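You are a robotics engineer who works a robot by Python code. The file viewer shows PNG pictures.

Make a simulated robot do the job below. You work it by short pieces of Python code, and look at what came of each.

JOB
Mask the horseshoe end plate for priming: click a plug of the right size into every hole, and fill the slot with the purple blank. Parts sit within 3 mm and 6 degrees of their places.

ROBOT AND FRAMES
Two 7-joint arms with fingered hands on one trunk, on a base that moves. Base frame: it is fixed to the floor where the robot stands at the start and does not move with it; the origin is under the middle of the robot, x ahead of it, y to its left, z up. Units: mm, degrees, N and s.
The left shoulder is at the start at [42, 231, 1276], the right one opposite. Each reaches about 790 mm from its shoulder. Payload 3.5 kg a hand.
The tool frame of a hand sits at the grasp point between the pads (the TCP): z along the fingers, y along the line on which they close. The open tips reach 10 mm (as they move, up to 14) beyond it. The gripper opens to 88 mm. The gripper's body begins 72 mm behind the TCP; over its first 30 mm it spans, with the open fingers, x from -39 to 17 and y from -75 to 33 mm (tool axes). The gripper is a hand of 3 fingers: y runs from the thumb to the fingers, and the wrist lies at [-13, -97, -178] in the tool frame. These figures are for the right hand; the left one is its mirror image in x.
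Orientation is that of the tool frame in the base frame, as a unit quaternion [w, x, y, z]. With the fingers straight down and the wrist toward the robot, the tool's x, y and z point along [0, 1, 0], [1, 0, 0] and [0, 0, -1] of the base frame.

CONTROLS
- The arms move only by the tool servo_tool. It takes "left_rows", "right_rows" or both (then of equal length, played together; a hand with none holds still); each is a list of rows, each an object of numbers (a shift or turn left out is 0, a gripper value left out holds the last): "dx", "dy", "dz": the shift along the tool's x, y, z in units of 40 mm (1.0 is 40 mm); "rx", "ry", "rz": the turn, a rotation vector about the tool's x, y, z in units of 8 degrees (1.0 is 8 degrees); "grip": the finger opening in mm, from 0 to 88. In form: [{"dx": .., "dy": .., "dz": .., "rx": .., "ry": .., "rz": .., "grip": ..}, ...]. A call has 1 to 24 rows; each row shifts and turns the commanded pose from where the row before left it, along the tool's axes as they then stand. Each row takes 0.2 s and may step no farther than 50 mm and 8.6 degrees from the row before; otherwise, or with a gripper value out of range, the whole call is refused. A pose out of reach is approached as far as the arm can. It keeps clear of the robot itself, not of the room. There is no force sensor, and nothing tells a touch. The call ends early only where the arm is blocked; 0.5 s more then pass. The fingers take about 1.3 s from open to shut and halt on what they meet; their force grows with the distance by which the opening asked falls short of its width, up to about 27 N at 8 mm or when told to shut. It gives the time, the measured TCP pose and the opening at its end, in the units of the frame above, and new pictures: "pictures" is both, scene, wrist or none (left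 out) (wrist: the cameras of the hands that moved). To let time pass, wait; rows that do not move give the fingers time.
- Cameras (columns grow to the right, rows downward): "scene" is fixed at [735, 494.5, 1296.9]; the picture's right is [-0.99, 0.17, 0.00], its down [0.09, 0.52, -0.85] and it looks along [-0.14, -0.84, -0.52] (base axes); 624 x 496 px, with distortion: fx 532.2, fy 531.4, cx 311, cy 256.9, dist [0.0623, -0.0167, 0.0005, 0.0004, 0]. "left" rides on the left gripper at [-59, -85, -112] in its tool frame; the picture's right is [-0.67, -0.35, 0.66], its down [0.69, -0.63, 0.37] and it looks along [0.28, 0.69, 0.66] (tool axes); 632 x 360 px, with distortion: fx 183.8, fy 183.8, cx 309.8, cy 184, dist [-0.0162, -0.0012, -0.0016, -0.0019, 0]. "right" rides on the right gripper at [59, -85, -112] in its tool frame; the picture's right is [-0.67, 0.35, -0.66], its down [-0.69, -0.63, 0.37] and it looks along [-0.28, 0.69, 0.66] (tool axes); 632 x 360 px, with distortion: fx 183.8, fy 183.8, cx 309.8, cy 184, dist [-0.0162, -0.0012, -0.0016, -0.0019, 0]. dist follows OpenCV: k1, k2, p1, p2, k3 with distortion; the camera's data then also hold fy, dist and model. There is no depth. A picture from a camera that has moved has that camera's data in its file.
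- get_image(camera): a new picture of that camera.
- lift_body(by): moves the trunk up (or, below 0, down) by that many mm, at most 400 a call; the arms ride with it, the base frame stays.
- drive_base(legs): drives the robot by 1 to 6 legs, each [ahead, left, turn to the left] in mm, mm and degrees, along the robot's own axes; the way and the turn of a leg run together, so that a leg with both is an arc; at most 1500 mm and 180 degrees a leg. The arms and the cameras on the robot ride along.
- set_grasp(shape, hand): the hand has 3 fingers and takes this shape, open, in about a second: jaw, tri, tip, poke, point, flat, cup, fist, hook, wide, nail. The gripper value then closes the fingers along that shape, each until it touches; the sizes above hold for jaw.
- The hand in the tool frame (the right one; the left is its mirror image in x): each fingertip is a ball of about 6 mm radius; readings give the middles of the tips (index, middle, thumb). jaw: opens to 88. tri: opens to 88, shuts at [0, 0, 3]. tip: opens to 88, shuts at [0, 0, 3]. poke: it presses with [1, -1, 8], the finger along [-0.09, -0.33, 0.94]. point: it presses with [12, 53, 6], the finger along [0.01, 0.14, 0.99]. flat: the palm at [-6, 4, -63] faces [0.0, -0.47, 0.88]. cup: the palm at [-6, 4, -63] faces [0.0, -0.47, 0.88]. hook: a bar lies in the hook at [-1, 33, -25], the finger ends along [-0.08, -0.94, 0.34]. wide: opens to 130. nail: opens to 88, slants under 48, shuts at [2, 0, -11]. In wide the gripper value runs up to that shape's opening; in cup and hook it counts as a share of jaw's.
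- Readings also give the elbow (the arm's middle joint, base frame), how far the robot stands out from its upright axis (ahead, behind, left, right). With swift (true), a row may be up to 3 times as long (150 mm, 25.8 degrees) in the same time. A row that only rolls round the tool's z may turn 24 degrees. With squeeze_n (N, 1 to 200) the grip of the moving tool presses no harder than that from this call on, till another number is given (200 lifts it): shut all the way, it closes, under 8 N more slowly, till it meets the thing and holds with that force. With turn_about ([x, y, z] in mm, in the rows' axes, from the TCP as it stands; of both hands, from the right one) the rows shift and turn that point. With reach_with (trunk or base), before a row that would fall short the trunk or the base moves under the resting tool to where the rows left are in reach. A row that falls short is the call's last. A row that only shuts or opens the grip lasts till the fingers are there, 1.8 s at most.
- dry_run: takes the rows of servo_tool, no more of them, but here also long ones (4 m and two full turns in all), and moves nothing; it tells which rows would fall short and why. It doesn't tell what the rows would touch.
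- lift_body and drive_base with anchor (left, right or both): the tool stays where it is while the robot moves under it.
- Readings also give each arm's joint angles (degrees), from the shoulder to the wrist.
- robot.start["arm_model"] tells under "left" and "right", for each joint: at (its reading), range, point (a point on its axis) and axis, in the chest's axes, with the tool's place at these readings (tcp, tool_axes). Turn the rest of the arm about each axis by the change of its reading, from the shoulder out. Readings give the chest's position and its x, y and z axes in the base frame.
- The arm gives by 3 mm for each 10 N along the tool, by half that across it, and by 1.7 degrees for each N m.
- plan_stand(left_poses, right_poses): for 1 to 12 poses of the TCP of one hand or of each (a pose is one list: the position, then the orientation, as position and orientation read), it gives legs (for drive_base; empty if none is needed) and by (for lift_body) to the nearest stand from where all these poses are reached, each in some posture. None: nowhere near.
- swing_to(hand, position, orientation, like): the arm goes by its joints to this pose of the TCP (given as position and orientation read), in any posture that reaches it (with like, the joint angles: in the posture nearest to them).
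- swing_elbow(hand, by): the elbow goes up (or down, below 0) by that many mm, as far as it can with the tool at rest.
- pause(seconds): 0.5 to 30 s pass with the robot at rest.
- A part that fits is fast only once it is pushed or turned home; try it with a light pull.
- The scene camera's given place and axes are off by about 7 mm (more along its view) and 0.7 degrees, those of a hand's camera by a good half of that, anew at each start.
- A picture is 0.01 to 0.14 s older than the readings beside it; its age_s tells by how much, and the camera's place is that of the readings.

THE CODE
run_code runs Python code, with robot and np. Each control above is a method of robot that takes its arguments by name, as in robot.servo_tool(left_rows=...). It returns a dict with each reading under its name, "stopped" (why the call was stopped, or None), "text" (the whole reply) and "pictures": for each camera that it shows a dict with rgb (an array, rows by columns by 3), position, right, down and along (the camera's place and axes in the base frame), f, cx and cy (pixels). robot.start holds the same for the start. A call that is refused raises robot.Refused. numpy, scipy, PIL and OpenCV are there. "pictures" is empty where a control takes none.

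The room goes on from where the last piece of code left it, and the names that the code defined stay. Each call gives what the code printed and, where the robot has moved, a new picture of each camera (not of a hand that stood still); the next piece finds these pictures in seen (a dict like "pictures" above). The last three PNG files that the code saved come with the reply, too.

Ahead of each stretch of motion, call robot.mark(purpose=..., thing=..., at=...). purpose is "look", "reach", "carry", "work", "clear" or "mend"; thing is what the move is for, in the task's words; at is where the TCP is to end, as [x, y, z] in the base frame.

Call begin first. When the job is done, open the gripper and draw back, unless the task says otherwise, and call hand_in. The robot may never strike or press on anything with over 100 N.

Request:
begin()

```text
The code runs in /workdir/runs/start0.
t: 0.0
left_position: [492.6, -56.1, 1132.9]
left_orientation: [-0.001, 0.707, 0.707, 0.001]
left_opening: 87.7
left_shape: jaw
left_fingertips: [[-5.0, 49.6, 1.6], [8.7, 50.8, 2.4], [0.5, -50.2, 1.1]]
left_joint angles: [122.0, 27.6, -103.4, 92.9, -119.2, 73.7, -104.9]
left_elbow: [308.9, 211.4, 1418.0]
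right_position: [378.6, -441.3, 1000.4]
right_orientation: [-0.001, 0.707, 0.707, -0.001]
right_opening: 87.5
right_shape: jaw
right_fingertips: [[4.6, 48.3, 2.3], [-8.9, 49.9, 2.5], [-0.2, -50.2, 1.4]]
right_joint angles: [-20.6, 110.2, -4.8, 119.5, 67.4, -30.0, 60.5]
right_elbow: [51.6, -527.7, 1338.3]
trunk travel left (down, up): [-323.0, 131.0]
robot x, y, heading: [-4.2, -0.3, -0.2]
stands out: [557.0, 230.0, 296.0, 600.0]
chest position: [-13.1, -2.0, 1247.8]
chest axes: [[0.9988, 0.0001, -0.0492], [0.0, 1.0, 0.0019], [0.0492, -0.0018, 0.9988]]
at 0 s; pictures: scene, right, left
```

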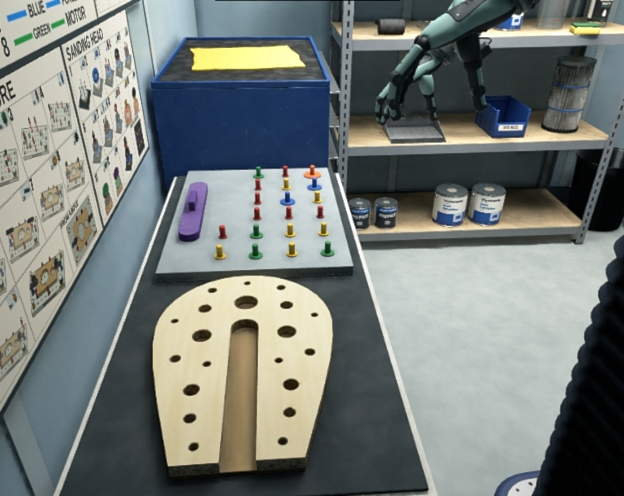

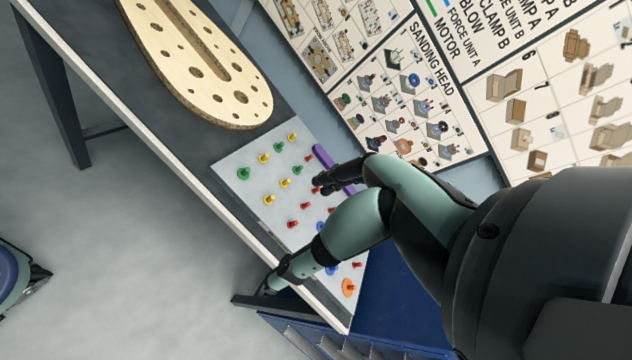

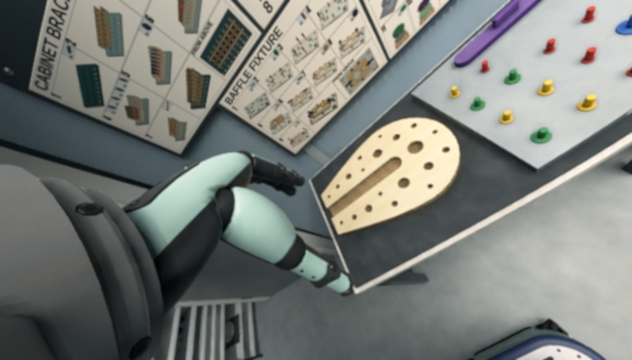

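```python
import numpy as np, cv2, os
from PIL import Image
print(robot.start.keys())
P=robot.start['pictures']
for k,v in P.items():
    print(k,{a:(b if a!='rgb' else b.shape) for a,b in v.items()})
print(robot.start['arm_model'])
def up(img,box,s,name):
    x0,y0,x1,y1=box
    im=cv2.resize(img[y0:y1,x0:x1],None,fx=s,fy=s,interpolation=cv2.INTER_CUBIC)
    Image.fromarray(im).save(name)
sc=P['scene']['rgb']
up(sc,(150,150,370,290),6,'a.png')
up(sc,(140,265,350,485),5,'b.png')
print(os.getcwd(),os.listdir('.'))
```

```text
dict_keys(['stopped', 'text', 't', 'left_position', 'left_orientation', 'left_opening', 'left_shape', 'left_fingertips', 'left_joint angles', 'left_elbow', 'right_position', 'right_orientation', 'right_opening', 'right_shape', 'right_fingertips', 'right_joint angles', 'right_elbow', 'trunk travel left (down, up)', 'robot x, y, heading', 'stands out', 'chest position', 'chest axes', 'pictures', 'arm_model'])
scene {'position': array([ 735. ,  494.5, 1296.9]), 'right': array([-0.9861,  0.1664,  0.    ]), 'down': array([ 0.087 ,  0.5154, -0.8525]), 'along': array([-0.1419, -0.8406, -0.5227]), 'f': 532.2, 'cx': 311.0, 'cy': 256.9, 'fy': 531.4, 'dist': array([ 0.0623, -0.0167,  0.0005,  0.0004,  0.    ]), 'model': 'radial', 'age_s': 0.08, 'rgb': (496, 624, 3)}
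right {'position': array([ 295.3, -383.3, 1111.3]), 'right': array([ 0.3505, -0.6697,  0.6547]), 'down': array([-0.6294, -0.6861, -0.3648]), 'along': array([ 0.6935, -0.2842, -0.6621]), 'f': 183.8, 'cx': 309.8, 'cy': 184.0, 'fy': 183.8, 'dist': array([-0.0162, -0.0012, -0.0016, -0.0019,  0.    ]), 'model': 'radial', 'age_s': 0.019, 'rgb': (360, 632, 3)}
left {'position': array([ 407. , -115.2, 1245.4]), 'right': array([-0.3487, -0.6684, -0.6569]), 'down': array([-0.6282,  0.6869, -0.3654]), 'along': array([ 0.6955,  0.2853, -0.6595]), 'f': 183.8, 'cx': 309.8, 'cy': 184.0, 'fy': 183.8, 'dist': array([-0.0162, -0.0012, -0.0016, -0.0019,  0.    ]), 'model': 'radial', 'age_s': 0.043, 'rgb': (360, 632, 3)}
{'left': {'at': [121.99, 27.57, -103.37, 92.94, -119.2, 73.67, -104.93], 'range': [[-66.0, 170.0], [-23.0, 147.0], [-147.0, 147.0], [2.0, 144.0], [-164.0, 164.0], [-164.0, 164.0], [-172.0, 172.0]], 'point': [[37.5, 175.3, 0.8], [54.4, 233.8, 29.8], [129.6, 235.5, 79.7], [313.1, 214.0, 185.3], [358.5, 132.3, 163.4], [402.9, -39.6, 84.3], [438.2, -39.7, 42.1]], 'axis': [[0.0005, -0.9559, -0.2938], [-0.5314, -0.2491, 0.8097], [-0.8332, -0.0191, -0.5527], [0.4816, 0.4662, -0.7421], [-0.2287, 0.8843, 0.4071], [0.3216, 0.2254, 0.9196], [-0.641, 0.0022, 0.7675]], 'slides': [False, False, False, False, False, False, False], 'tcp': [508.6, -52.8, -88.4], 'tool_axes': [[0.0002, 1.0, -0.0027], [0.9988, 0.0, 0.05], [0.05, -0.0027, -0.9988]]}, 'right': {'at': [-20.6, 110.21, -4.78, 119.53, 67.35, -30.04, 60.53], 'range': [[-66.0, 170.0], [-23.0, 147.0], [-147.0, 147.0], [2.0, 144.0], [-164.0, 164.0], [-164.0, 164.0], [-172.0, 172.0]], 'point': [[37.5, -170.7, 1.4], [30.5, -237.7, 2.8], [32.1, -322.5, 33.8], [61.9, -524.2, 94.6], [146.4, -517.8, 49.6], [297.7, -450.2, -52.0], [332.9, -450.2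, -94.3]], 'axis': [[-0.0007, -0.9548, 0.2973], [-0.9367, 0.1047, 0.3341], [0.0178, -0.9388, 0.344], [0.4265, 0.3183, 0.8466], [0.7781, 0.3482, -0.5229], [0.8999, -0.4244, 0.1], [0.6404, -0.0016, -0.7681]], 'slides': [False, False, False, False, False, False, False], 'tcp': [403.2, -437.9, -224.9], 'tool_axes': [[-0.0014, 1.0, -0.0033], [0.9988, 0.0016, 0.0492], [0.0492, -0.0032, -0.9988]]}}
/workdir/runs/start0 ['now.json', '.link', '.new', 'a.png', '.mark', '.shown', 'printed.txt', 'pics', 'b.png']
at 0 s; pictures: a.png, b.png
```

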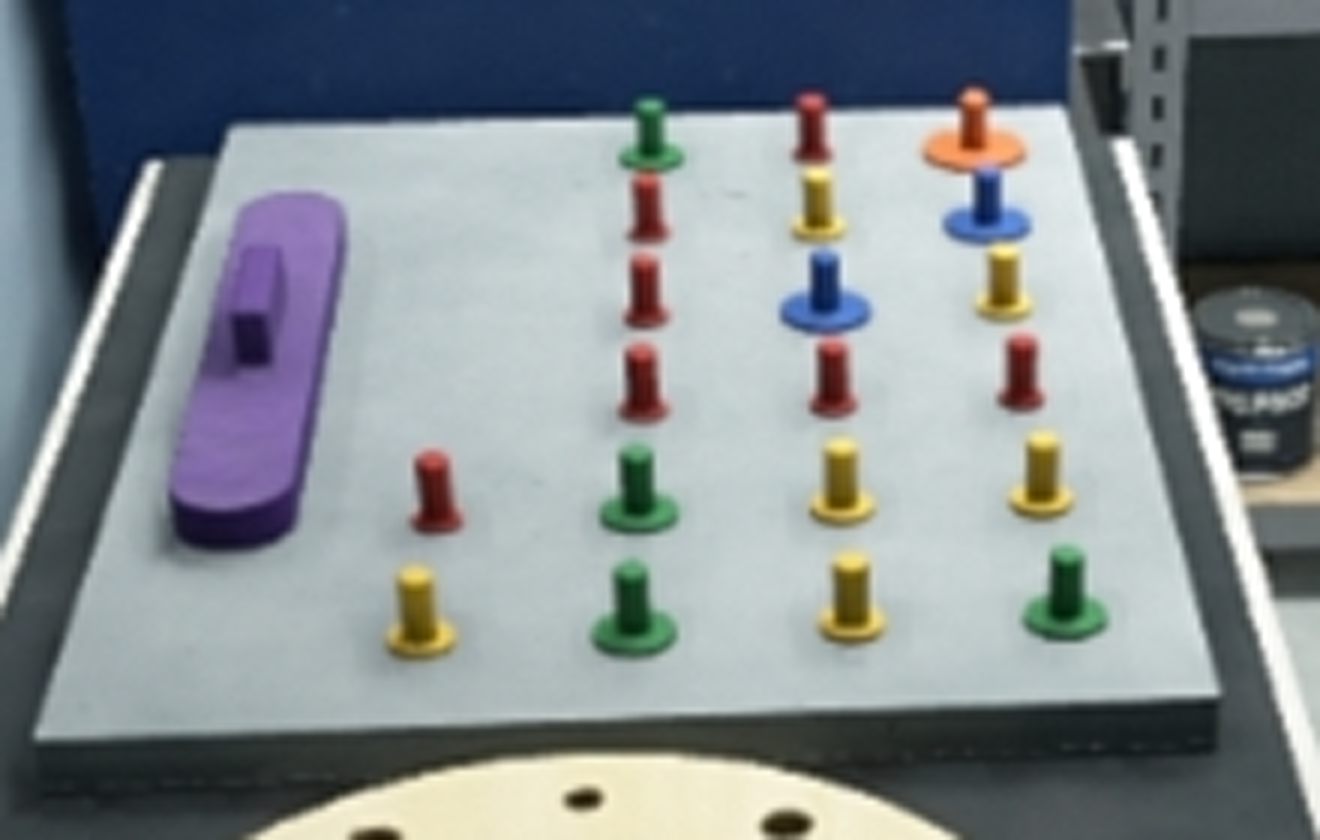

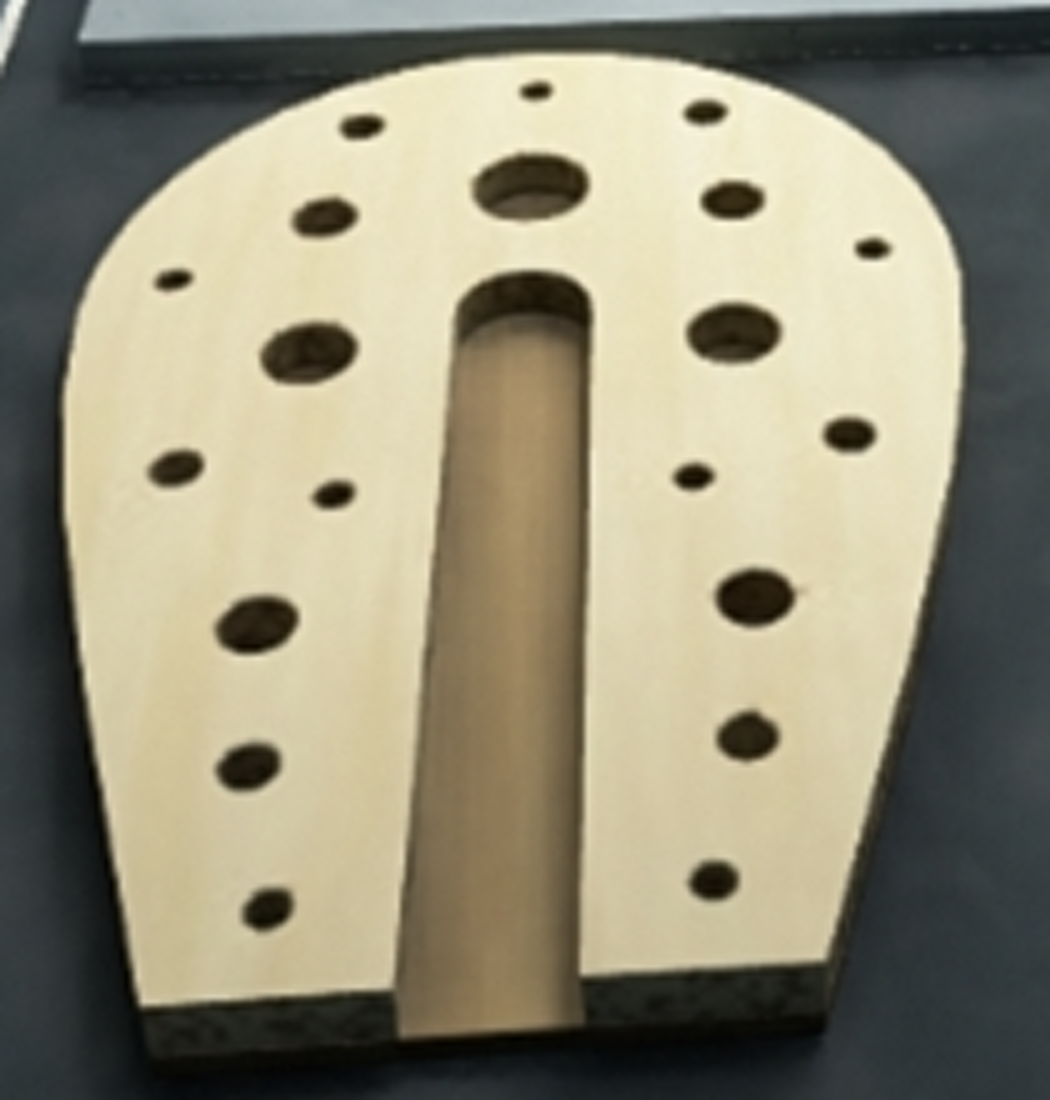

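```python
def grab(cam,n=6):
    ims=[]
    for i in range(n):
        r=robot.get_image(camera=cam)
        p=r['pictures'][cam]
        ims.append(p['rgb'].astype(np.float32))
    p=dict(p); p['avg']=np.mean(ims,0); p['sd']=float(np.std(ims,0).mean())
    p['rgb']=np.clip(p['avg']+.5,0,255).astype(np.uint8)
    return p,r
V0={}
for c in ['scene','left','right']:
    V0[c],r=grab(c)
    print(c,V0[c]['sd'],V0[c]['position'],r.get('t'),r.keys())
up(V0['left']['rgb'],(310,0,632,250),4,'a.png')
up(V0['right']['rgb'],(100,0,400,320),4,'b.png')
up(V0['scene']['rgb'],(0,0,624,496),2,'c.png')
```

```text
scene 0.6759612560272217 [ 735.   494.5 1296.9] None dict_keys(['stopped', 'text', 'taken', 'pictures'])
left 3.217635154724121 [ 407.  -115.2 1245.4] None dict_keys(['stopped', 'text', 'taken', 'pictures'])
right 4.212820529937744 [ 295.3 -383.3 1111.3] None dict_keys(['stopped', 'text', 'taken', 'pictures'])
at 0 s; pictures: a.png, b.png, c.png
```

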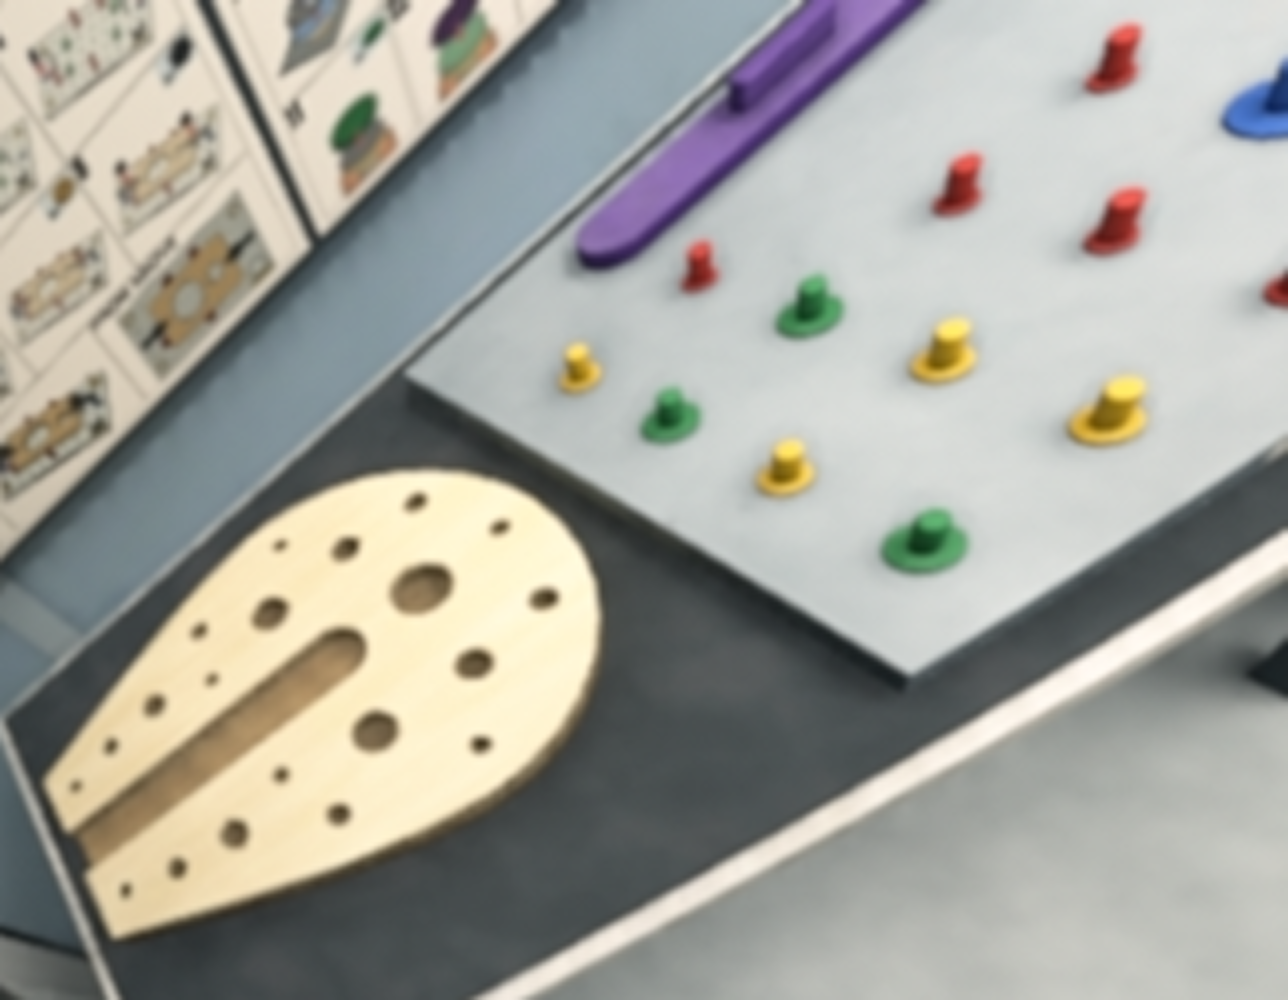

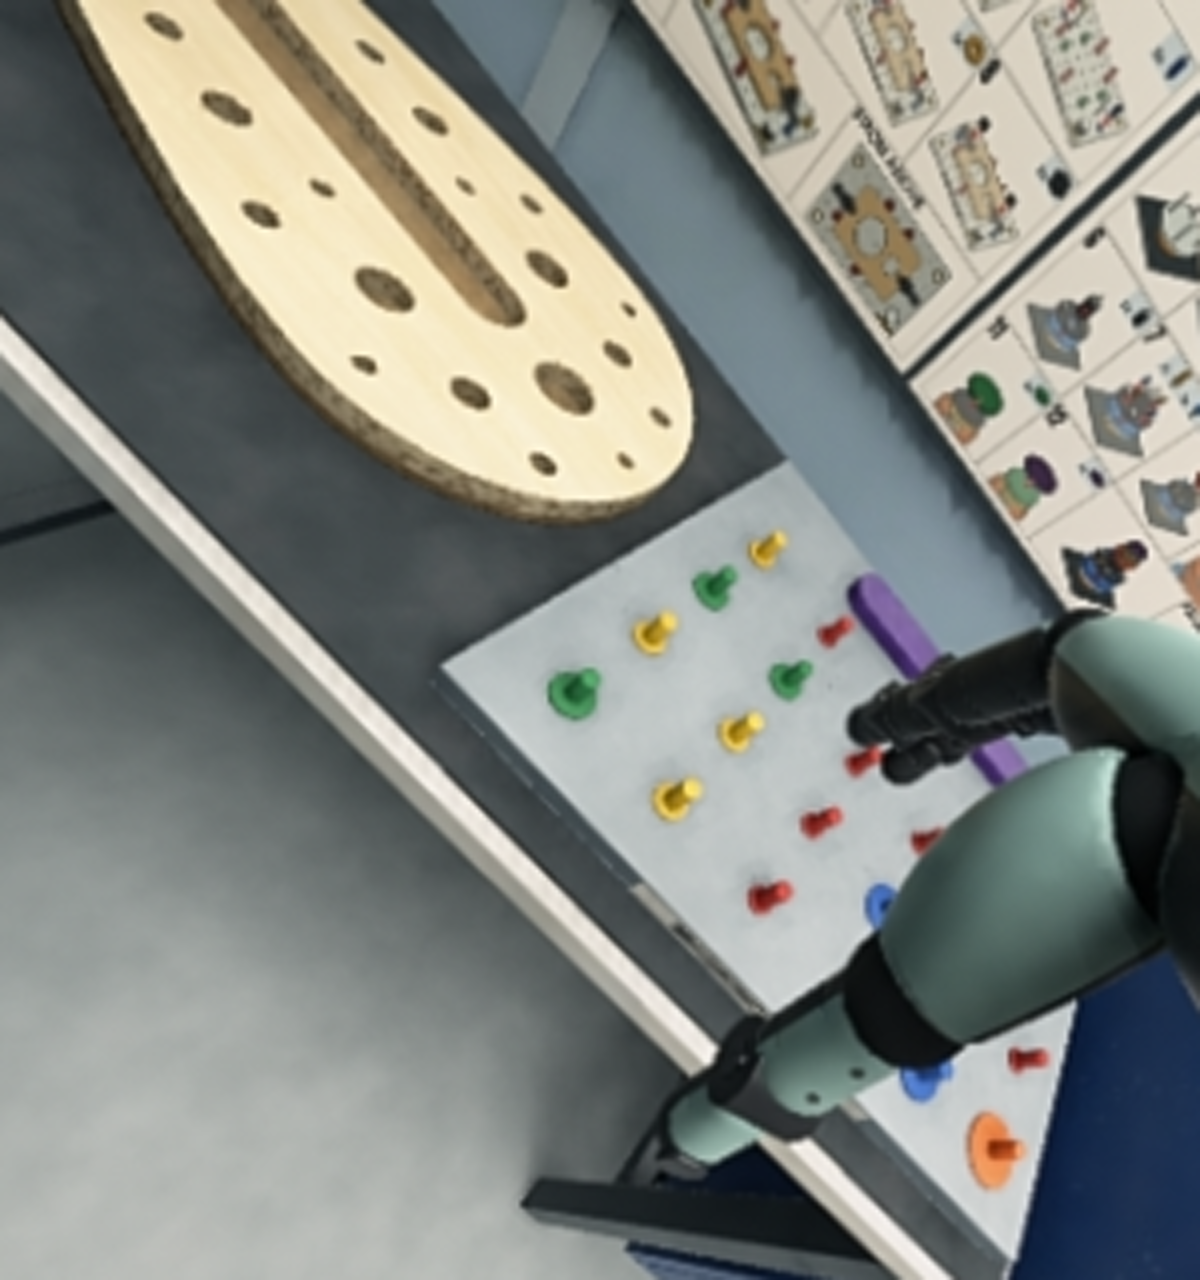

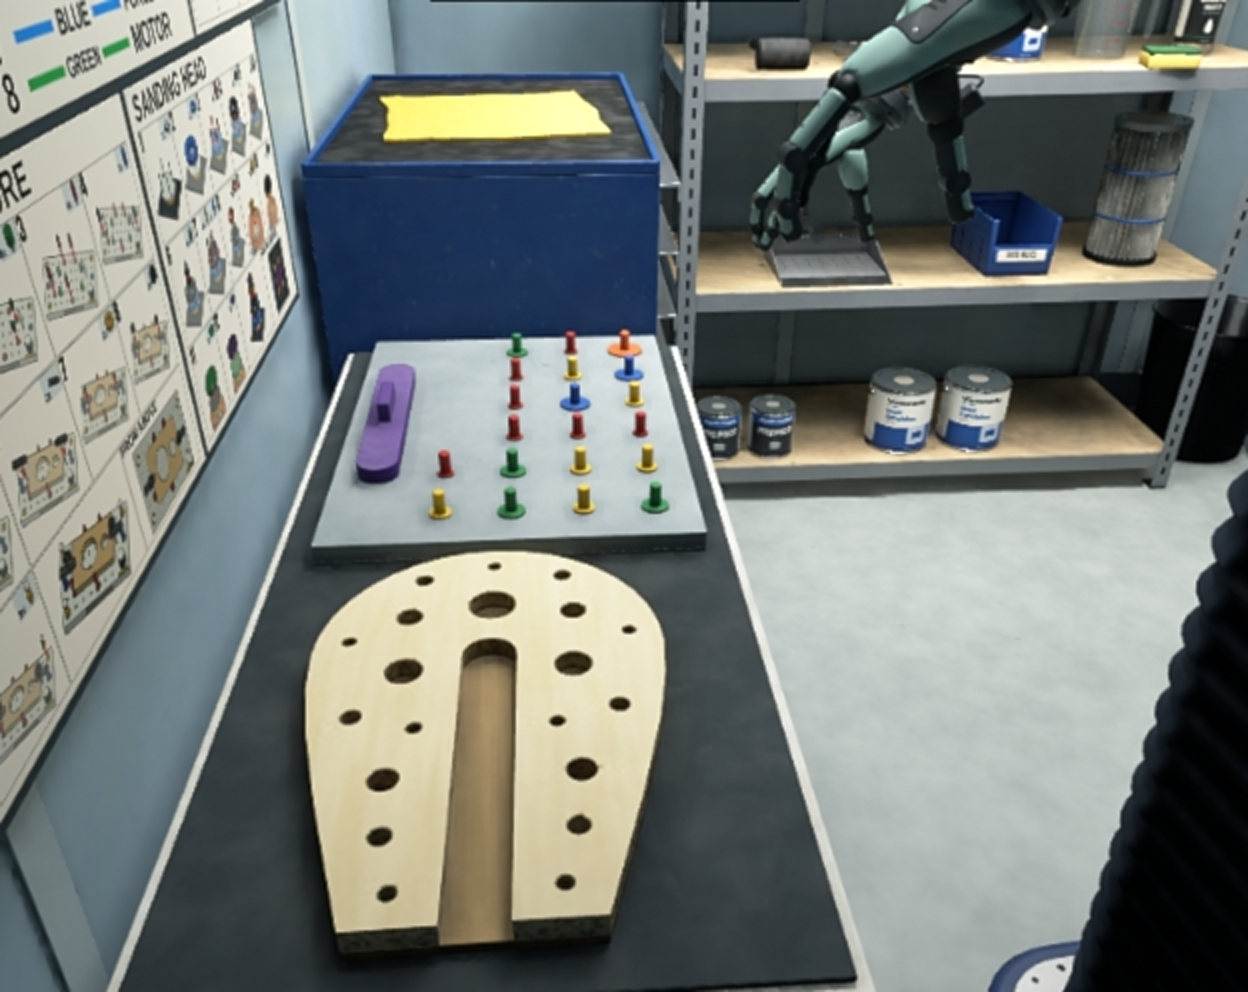

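```python
from scipy.spatial.transform import Rotation as Rot
from scipy.optimize import least_squares
from scipy import ndimage as ndi
def camR(p): 
    R=np.array([p['right'],p['down'],p['along']],float).T
    u,s,vt=np.linalg.svd(R); return u@vt
def distort(x,y,d):
    r2=x*x+y*y; k=1+d[0]*r2+d[1]*r2*r2+d[4]*r2**3
    return x*k+2*d[2]*x*y+d[3]*(r2+2*x*x), y*k+d[2]*(r2+2*y*y)+2*d[3]*x*y
def proj(p,X,R=None,C=None):
    R=camR(p) if R is None else R; C=p['position'] if C is None else C
    Y=(np.asarray(X,float)-C)@R
    x,y=distort(Y[...,0]/Y[...,2],Y[...,1]/Y[...,2],p['dist'])
    return np.stack([x*p['f']+p['cx'],y*p['fy']+p['cy']],-1)
def ray(p,uv,R=None):
    R=camR(p) if R is None else R
    uv=np.asarray(uv,float)
    xd=(uv[...,0]-p['cx'])/p['f']; yd=(uv[...,1]-p['cy'])/p['fy']
    x,y=xd.copy(),yd.copy()
    for i in range(30):
        a,b=distort(x,y,p['dist']); x=x+(xd-a); y=y+(yd-b)
    d=np.stack([x,y,np.ones_like(x)],-1)@R.T
    return d/np.linalg.norm(d,axis=-1,keepdims=True)
def onz(p,uv,z,R=None,C=None):
    C=p['position'] if C is None else C
    d=ray(p,uv,R); t=(z-C[2])/d[...,2]
    return C+d*t[...,None]
def tri(obs):
    A=np.zeros((3,3));b=np.zeros(3)
    for p,uv in obs:
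        d=ray(p,uv);M=np.eye(3)-np.outer(d,d);A+=M;b+=M@p['position']
    X=np.linalg.solve(A,b)
    return X,[np.round(proj(p,X)-uv,1) for p,uv in obs]
def unz(pt,o,s): return np.array([(pt[0]+.5)/s-.5+o[0],(pt[1]+.5)/s-.5+o[1]])
hs=[(536,91),(361,126),(705,112),(531,186),(324,217),(732,200),(173,279),(872,248),(308,352),(733,333),(176,468),(849,435),(333,494),(692,476),(257,624),(755,596),(248,766),(747,736),(267,909),(713,880)]
hl=[(500,527),(416,501),(544,598),(421,588),(345,547),(474,663),(280,545),(481,744),(270,612),(375,731),(199,630),(339,814),(212,679),(281,775),(154,705),(234,833),(111,746),(177,868),(76,786),(126,890)]
hr=[(626,460),(660,416),(543,463),(565,388),(618,353),(470,393),(629,309),(364,364),(547,268),(385,289),(532,203),(261,214),(466,186),(322,188),(430,120),(227,108),(371,51),(163,26),None,None]
HS=[unz(h,(140,265),5) for h in hs];HL=[unz(h,(310,0),4) for h in hl];HR=[None if h is None else unz(h,(100,0),4) for h in hr]
H0=[]
for i in range(20):
    o=[(V0['scene'],HS[i]),(V0['left'],HL[i])]+([(V0['right'],HR[i])] if HR[i] is not None else [])
    X,e=tri(o);H0.append(X);print(i,X.round(1),e)
H0=np.array(H0)
```

```text
0 [ 715.1 -298.3  756.1] [array([1.4, 2.4]), array([ 1.1, -0.2]), array([ 1.6, -1.2])]
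1 [ 777.2 -286.2  756.8] [array([1.1, 2.4]), array([1.1, 0.1]), array([ 1.6, -1.2])]
2 [ 656.2 -273.9  756.5] [array([2. , 2.6]), array([ 1.1, -0.3]), array([ 2. , -1.3])]
3 [ 720.5 -239.7  756.8] [array([1.4, 2.7]), array([ 1.3, -0.3]), array([ 1.6, -1.5])]
4 [ 790.4 -233.9  757.7] [array([0.7, 2.5]), array([1.5, 0. ]), array([ 1.4, -1.6])]
5 [ 653.4 -219.8  757.2] [array([2.1, 2.8]), array([ 1.2, -0.4]), array([ 2. , -1.4])]
6 [ 838.1 -208.2  758.1] [array([0.5, 2.6]), array([ 1.5, -0.2]), array([ 1.1, -1.7])]
7 [ 610.8 -184.9  757.8] [array([2.8, 3. ]), array([ 1.2, -0.8]), array([ 2.2, -1.5])]
8 [ 794.6 -163.2  758.7] [array([0.9, 2.7]), array([1.4, 0. ]), array([ 1.4, -1.7])]
9 [ 662.1 -149.5  758.4] [array([2.2, 2.9]), array([ 1.2, -0.6]), array([ 1.7, -1.6])]
10 [ 832.5 -116.3  759.7] [array([0.5, 2.6]), array([ 1.4, -0.1]), array([ 1. , -1.9])]
11 [633.7 -95.7 759.3] [array([2.7, 3. ]), array([ 1.2, -0.8]), array([ 1.7, -1.7])]
12 [786.7 -96.7 759.5] [array([1.1, 3. ]), array([ 1.4, -0.4]), array([ 1. , -1.9])]
13 [682.5 -85.6 759.6] [array([2.2, 3.2]), array([ 1.4, -0.7]), array([ 1.4, -2. ])]
14 [807.2 -48.  760.4] [array([0.9, 3.1]), array([ 1.5, -0.2]), array([ 1. , -2.3])]
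15 [671.1 -34.2 760.7] [array([2.2, 3.3]), array([ 1.5, -0.7]), array([ 1.3, -2.3])]
16 [807.8   2.3 761.3] [array([1.1, 3.3]), array([ 1.4, -0.4]), array([ 0.7, -2.3])]
17 [679.6  15.1 761.3] [array([2.5, 3.5]), array([ 1.5, -0.7]), array([ 1.2, -2.5])]
18 [801.   50.5 769.3] [array([1.2, 0.8]), array([-0.1, -0.5])]
19 [694.3  60.4 768.3] [array([2.2, 1.2]), array([-0.2, -1. ])]
at 0 s; pictures: none, as the robot has not moved
```

```python
def ortho(p,x0,x1,y0,y1,z,res,R=None,C=None,interp=cv2.INTER_CUBIC):
    # rows: x descending, cols: y descending (as the robot sees it)
    xs=np.arange(x1,x0,-res); ys=np.arange(y1,y0,-res)
    XX,YY=np.meshgrid(xs,ys,indexing='ij')
    X=np.stack([XX,YY,np.full_like(XX,z)],-1)
    uv=proj(p,X,R,C).astype(np.float32)
    src=p['avg'] if 'avg' in p else p['rgb'].astype(np.float32)
    return cv2.remap(src,uv[...,0],uv[...,1],interp),XX,YY
def sv(im,name): Image.fromarray(np.clip(im,0,255).astype(np.uint8)).save(name)
ims=[ortho(V0[c],450,1000,-900,250,760,0.8)[0] for c in ['scene','left','right']]
sv(ims[0],'a.png');sv(ims[1],'b.png');sv(ims[2],'c.png')
```

```text
at 0 s; pictures: a.png, b.png, c.png
```

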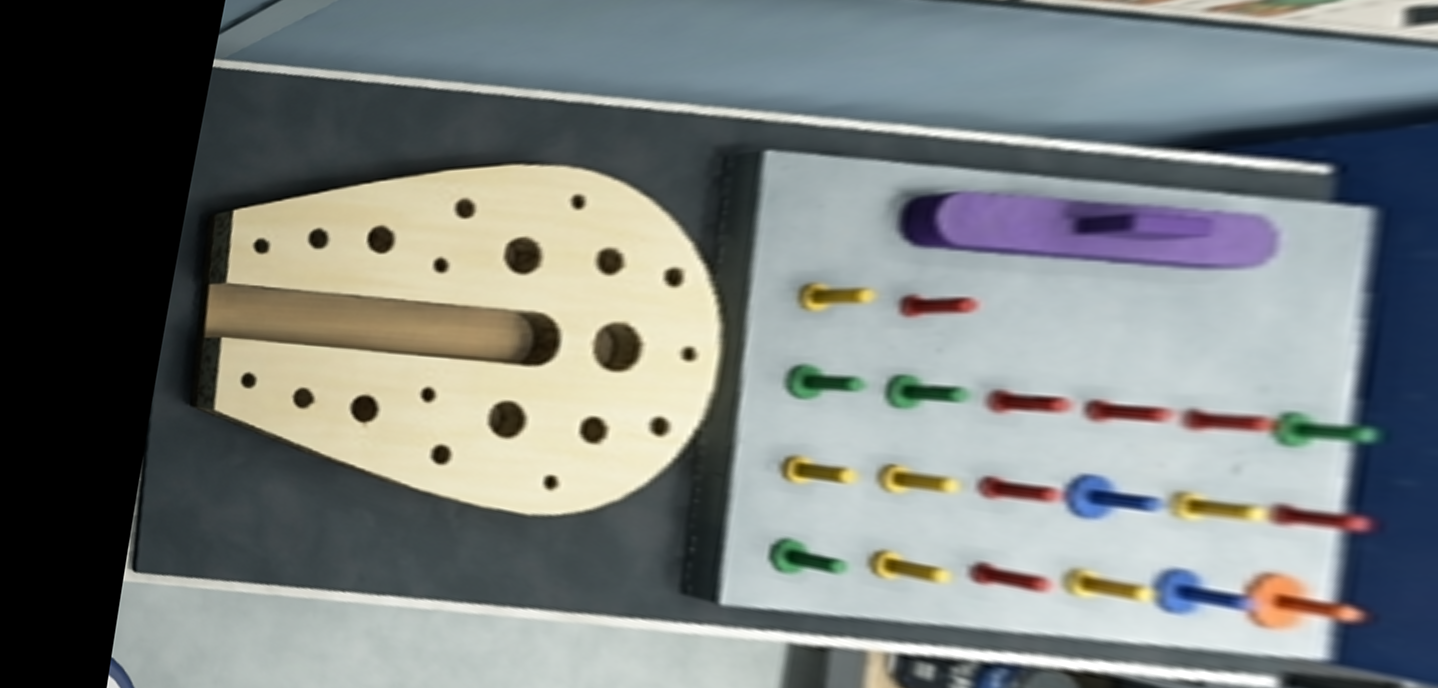

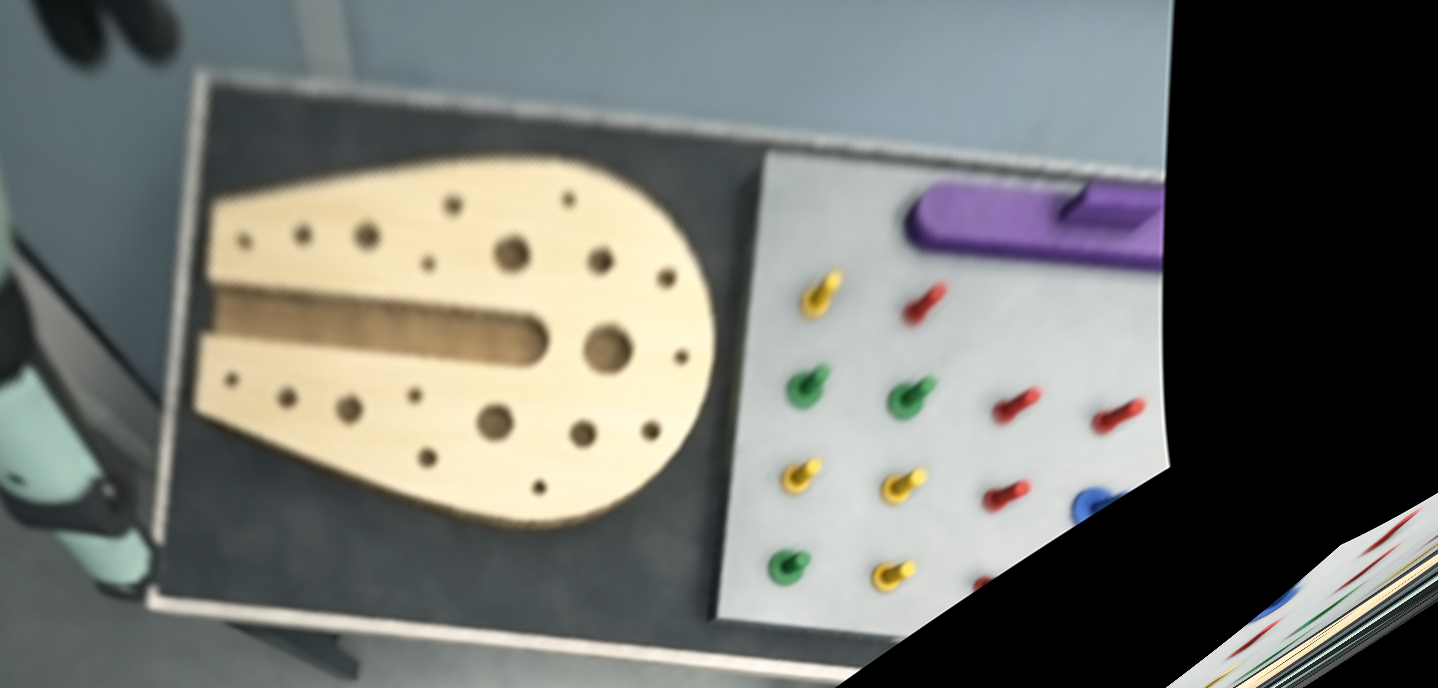

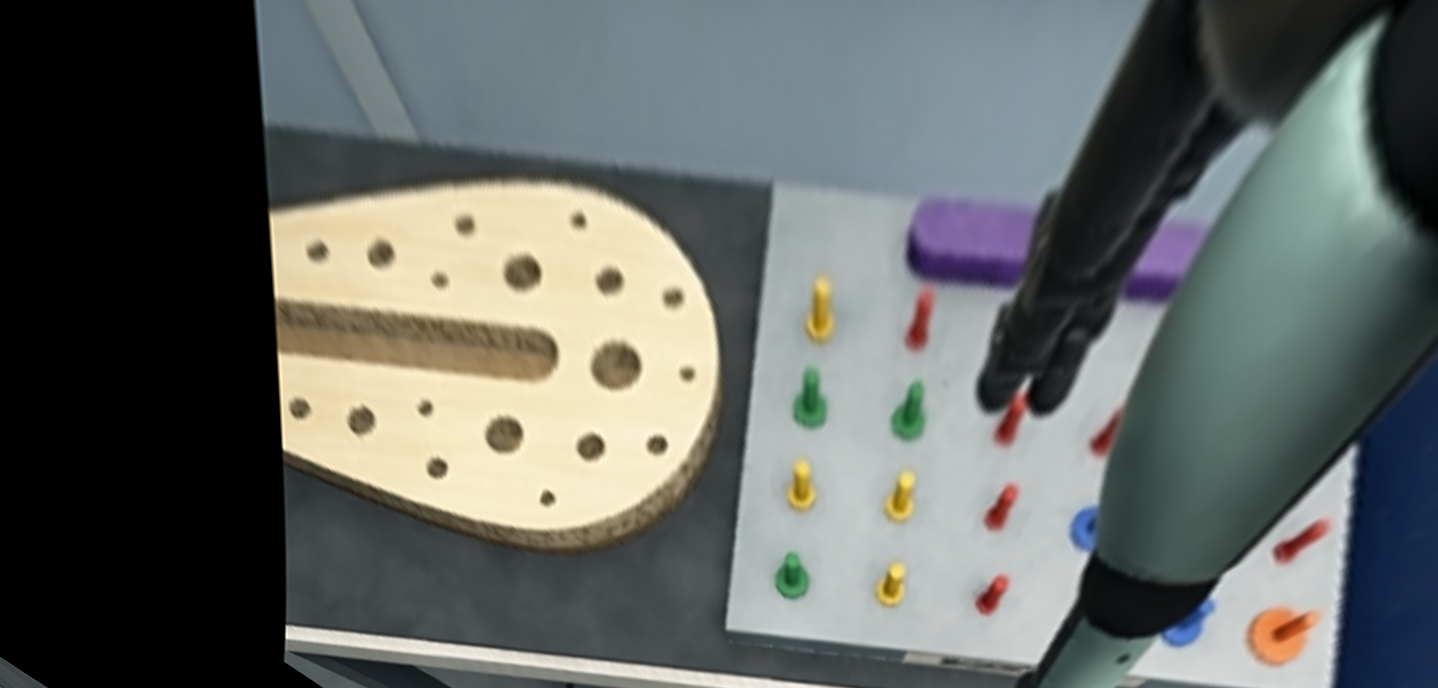

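```python
def fit_hole(p,X,r,R=None,C=None,res=0.2,it=3,dbg=False):
    X=np.array(X,float)
    for k in range(it):
        w=r+9
        im,XX,YY=ortho(p,X[0]-w,X[0]+w,X[1]-w,X[1]+w,X[2],res,R,C)
        g=im[...,0]*.5+im[...,1]*.5
        d=np.hypot(XX-X[0],YY-X[1])
        ring=(d>r+4.5)&(d<r+8)
        bg=np.median(g[ring]); dk=np.percentile(g[d<r*.7],50)
        th=(bg+dk)/2; s=(bg-dk)*.25
        a=np.clip((th+s-g)/(2*s),0,1)*(d<r+5)
        A=a.sum(); X[0]=(a*XX).sum()/A; X[1]=(a*YY).sum()/A
        r=np.sqrt(A*res*res/np.pi)
    return proj(p,X,R,C),X,r,bg-dk
r0=[5,7,7,19,10,10,5,5,14,14,7,7,5,5,10,10,7,7,5,5]
OB={}
for c,HH in [('scene',HS),('left',HL),('right',HR)]:
    out=[]
    for i in range(20):
        if HH[i] is None: continue
        uv,X,r,con=fit_hole(V0[c],onz(V0[c],HH[i],760),r0[i])
        OB[c,i]=uv; out.append((i,round(2*r,1)))
    print(c,out)
def cam_apply(p,th):
    R=camR(p); return R@Rot.from_rotvec(np.radians(th[3:])).as_matrix(), p['position']+R@th[:3]
cams=['scene','left','right']
sig={'scene':[5,5,9,.5,.5,.5],'left':[2.5,2.5,4,.3,.3,.3],'right':[2.5,2.5,4,.3,.3,.3]}
def res0(v):
    th=v[:18].reshape(3,6); z=v[18]; xy=v[19:].reshape(-1,2); out=[]
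    for k,c in enumerate(cams):
        R,C=cam_apply(V0[c],th[k])
        ids=[i for i in range(20) if (c,i) in OB]
        X=np.c_[xy[ids],np.full(len(ids),z)]
        out+= [((proj(V0[c],X,R,C)-np.array([OB[c,i] for i in ids]))/0.12).ravel(), th[k]/sig[c]]
    return np.concatenate(out)
s=least_squares(res0,np.r_[np.zeros(18),760,H0[:,:2].ravel()])
cov=np.linalg.inv(s.jac.T@s.jac);sd=np.sqrt(np.diag(cov))
print(s.x[:18].reshape(3,6).round(2),sd[:18].round(2),s.x[18],sd[18],np.sqrt(np.mean(s.fun**2)))
print(s.x[19:].reshape(-1,2).round(1),sd[19:23])
TH={c:s.x[6*k:6*k+6] for k,c in enumerate(cams)}
ZP=s.x[18]; HXY=s.x[19:].reshape(-1,2)
```

```text
scene [(0, np.float32(11.1)), (1, np.float32(14.8)), (2, np.float32(14.7)), (3, np.float32(38.5)), (4, np.float32(21.1)), (5, np.float32(21.1)), (6, np.float32(10.8)), (7, np.float32(10.9)), (8, np.float32(29.1)), (9, np.float32(29.3)), (10, np.float32(15.4)), (11, np.float32(15.3)), (12, np.float32(11.3)), (13, np.float32(11.1)), (14, np.float32(21.5)), (15, np.float32(21.6)), (16, np.float32(15.6)), (17, np.float32(15.9)), (18, np.float32(12.0)), (19, np.float32(11.7))]
left [(0, np.float32(11.2)), (1, np.float32(14.7)), (2, np.float32(14.5)), (3, np.float32(39.5)), (4, np.float32(19.9)), (5, np.float32(20.8)), (6, np.float32(12.2)), (7, np.float32(10.8)), (8, np.float32(28.6)), (9, np.float32(29.2)), (10, np.float32(15.4)), (11, np.float32(14.6)), (12, np.float32(12.5)), (13, np.float32(12.0)), (14, np.float32(19.9)), (15, np.float32(21.1)), (16, np.float32(15.2)), (17, np.float32(15.3)), (18, np.float32(13.3)), (19, np.float32(11.8))]
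right [(0, np.float32(11.1)), (1, np.float32(15.3)), (2, np.float32(15.3)), (3, np.float32(39.0)), (4, np.float32(20.3)), (5, np.float32(21.3)), (6, np.float32(11.7)), (7, np.float32(11.2)), (8, np.float32(28.5)), (9, np.float32(29.3)), (10, np.float32(14.9)), (11, np.float32(15.8)), (12, np.float32(12.0)), (13, np.float32(11.2)), (14, np.float32(20.4)), (15, np.float32(21.4)), (16, np.float32(15.3)), (17, np.float32(15.8))]
[[  1.27   2.86 -10.43   0.17   0.66   0.15]
 [  2.82  -0.91   1.03  -0.22   0.5    0.16]
 [  0.52  -1.78  -3.82   0.29   0.33  -0.31]] [3.41 3.23 6.06 0.1  0.17 0.12 2.07 1.87 2.47 0.16 0.18 0.15 1.94 2.25
 2.51 0.14 0.11 0.13] 761.2901215308577 3.643069838557762 0.4488921494086339
[[ 706.2 -296.7]
 [ 768.2 -285. ]
 [ 648.2 -272.7]
 [ 712.4 -239.1]
 [ 781.5 -233.3]
 [ 645.8 -219.2]
 [ 829.7 -208. ]
 [ 604.  -184.5]
 [ 786.9 -163.2]
 [ 655.1 -149.5]
 [ 825.2 -116.6]
 [ 627.4  -96. ]
 [ 779.8  -96.8]
 [ 675.9  -86. ]
 [ 801.1  -48.8]
 [ 665.2  -34.6]
 [ 802.2    1.8]
 [ 674.3   14.8]
 [ 796.8   47.6]
 [ 689.    58.8]] [3.49234352 2.25048019 3.85571826 2.3234046 ]
at 0 s; pictures: none, as the robot has not moved
```

```python
def corr(p,c):
    q=dict(p); R,C=cam_apply(p,TH[c]); q['position']=C; q['right'],q['down'],q['along']=R.T; return q
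W0={c:corr(V0[c],c) for c in cams}
def T(s=None,l=None,r=None):
    o=[]
    if s is not None:o.append((W0['scene'],unz(s,(150,150),6)))
    if l is not None:o.append((W0['left'],unz(l,(310,0),4)))
    if r is not None:o.append((W0['right'],unz(r,(100,0),4)))
    X,e=tri(o);return X.round(1),e
print('tray corner near',T((1220,692),(908,675),(441,666)))
print('tray corner far',T((36,739),(406,373),(789,460)))
print('green top',T((1067,553),(934,519),(589,677)))
print('green flange',T((1066,614),(925,545),(573,694)))
print('yellow top',T((852,559),(790,449),(668,620)))
print('yellow flange',T((852,621),(786,475),(652,637)))
print('yellow top',T((414,573),(577,351),(779,539)))
print('yellow flange',T((420,637),(580,376),(765,553)))
print('yellow top',T((1043,438),(1127,388),(692,788)))
print('orange top',T((974,94),None,(1015,1150)))
print('orange fl',T((975,147),None,(991,1150)))
print('blank handle top near',T((251,312),(735,88)))
print('blank tip top',T((233,513),(587,248),(868,577)))
up(V0['scene']['rgb'],(170,170,230,250),14,'a.png')
up(V0['left']['rgb'],(440,0,560,80),10,'b.png')
```

```text
tray corner near (array([ 501.8, -328. ,  756.9]), [array([-0. ,  0.4]), array([ 0.7, -0.4]), array([-0.1, -0.3])])
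tray corner far (array([ 869.7, -366.7,  756.5]), [array([ 0.1, -0. ]), array([-0.2, -0.2]), array([-0.1,  0.1])])
green top (array([ 540.6, -381.7,  782. ]), [array([0.2, 0.2]), array([0.1, 0.1]), array([ 0.3, -0.1])])
green flange (array([ 540.9, -382.1,  759.1]), [array([-0.1, -0.1]), array([-0.,  0.]), array([-0.1,  0. ])])
yellow top (array([ 610.5, -389.5,  782.3]), [array([0.1, 0.1]), array([-0., -0.]), array([ 0.1, -0. ])])
yellow flange (array([ 611.4, -390. ,  759.1]), [array([-0.1, -0.1]), array([-0. , -0.1]), array([-0.3,  0.1])])
yellow top (array([ 750.7, -404.7,  781.6]), [array([0.3, 0.4]), array([0.1, 0. ]), array([ 0.3, -0.1])])
yellow flange (array([ 751.7, -404.5,  759.4]), [array([-0.3, -0.4]), array([-0. , -0.3]), array([-0.5,  0.1])])
yellow top (array([ 532.6, -461.9,  782.4]), [array([0.1, 0.2]), array([ 0. , -0.3]), array([-0.1, -0. ])])
orange top (array([ 498.6, -778.8,  782. ]), [array([0.4, 0.7]), array([ 0.7, -0.2])])
orange fl (array([ 498.8, -780.4,  758.7]), [array([0., 0.]), array([ 0., -0.])])
blank handle top near (array([ 801.7, -576.5,  797.5]), [array([0.4, 0.5]), array([-0.1, -0.6])])
blank tip top (array([ 812.3, -476.6,  774.2]), [array([-1.1, -1.3]), array([ 0.4, -0. ]), array([-0.9,  0.1])])
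at 0 s; pictures: a.png, b.png
```

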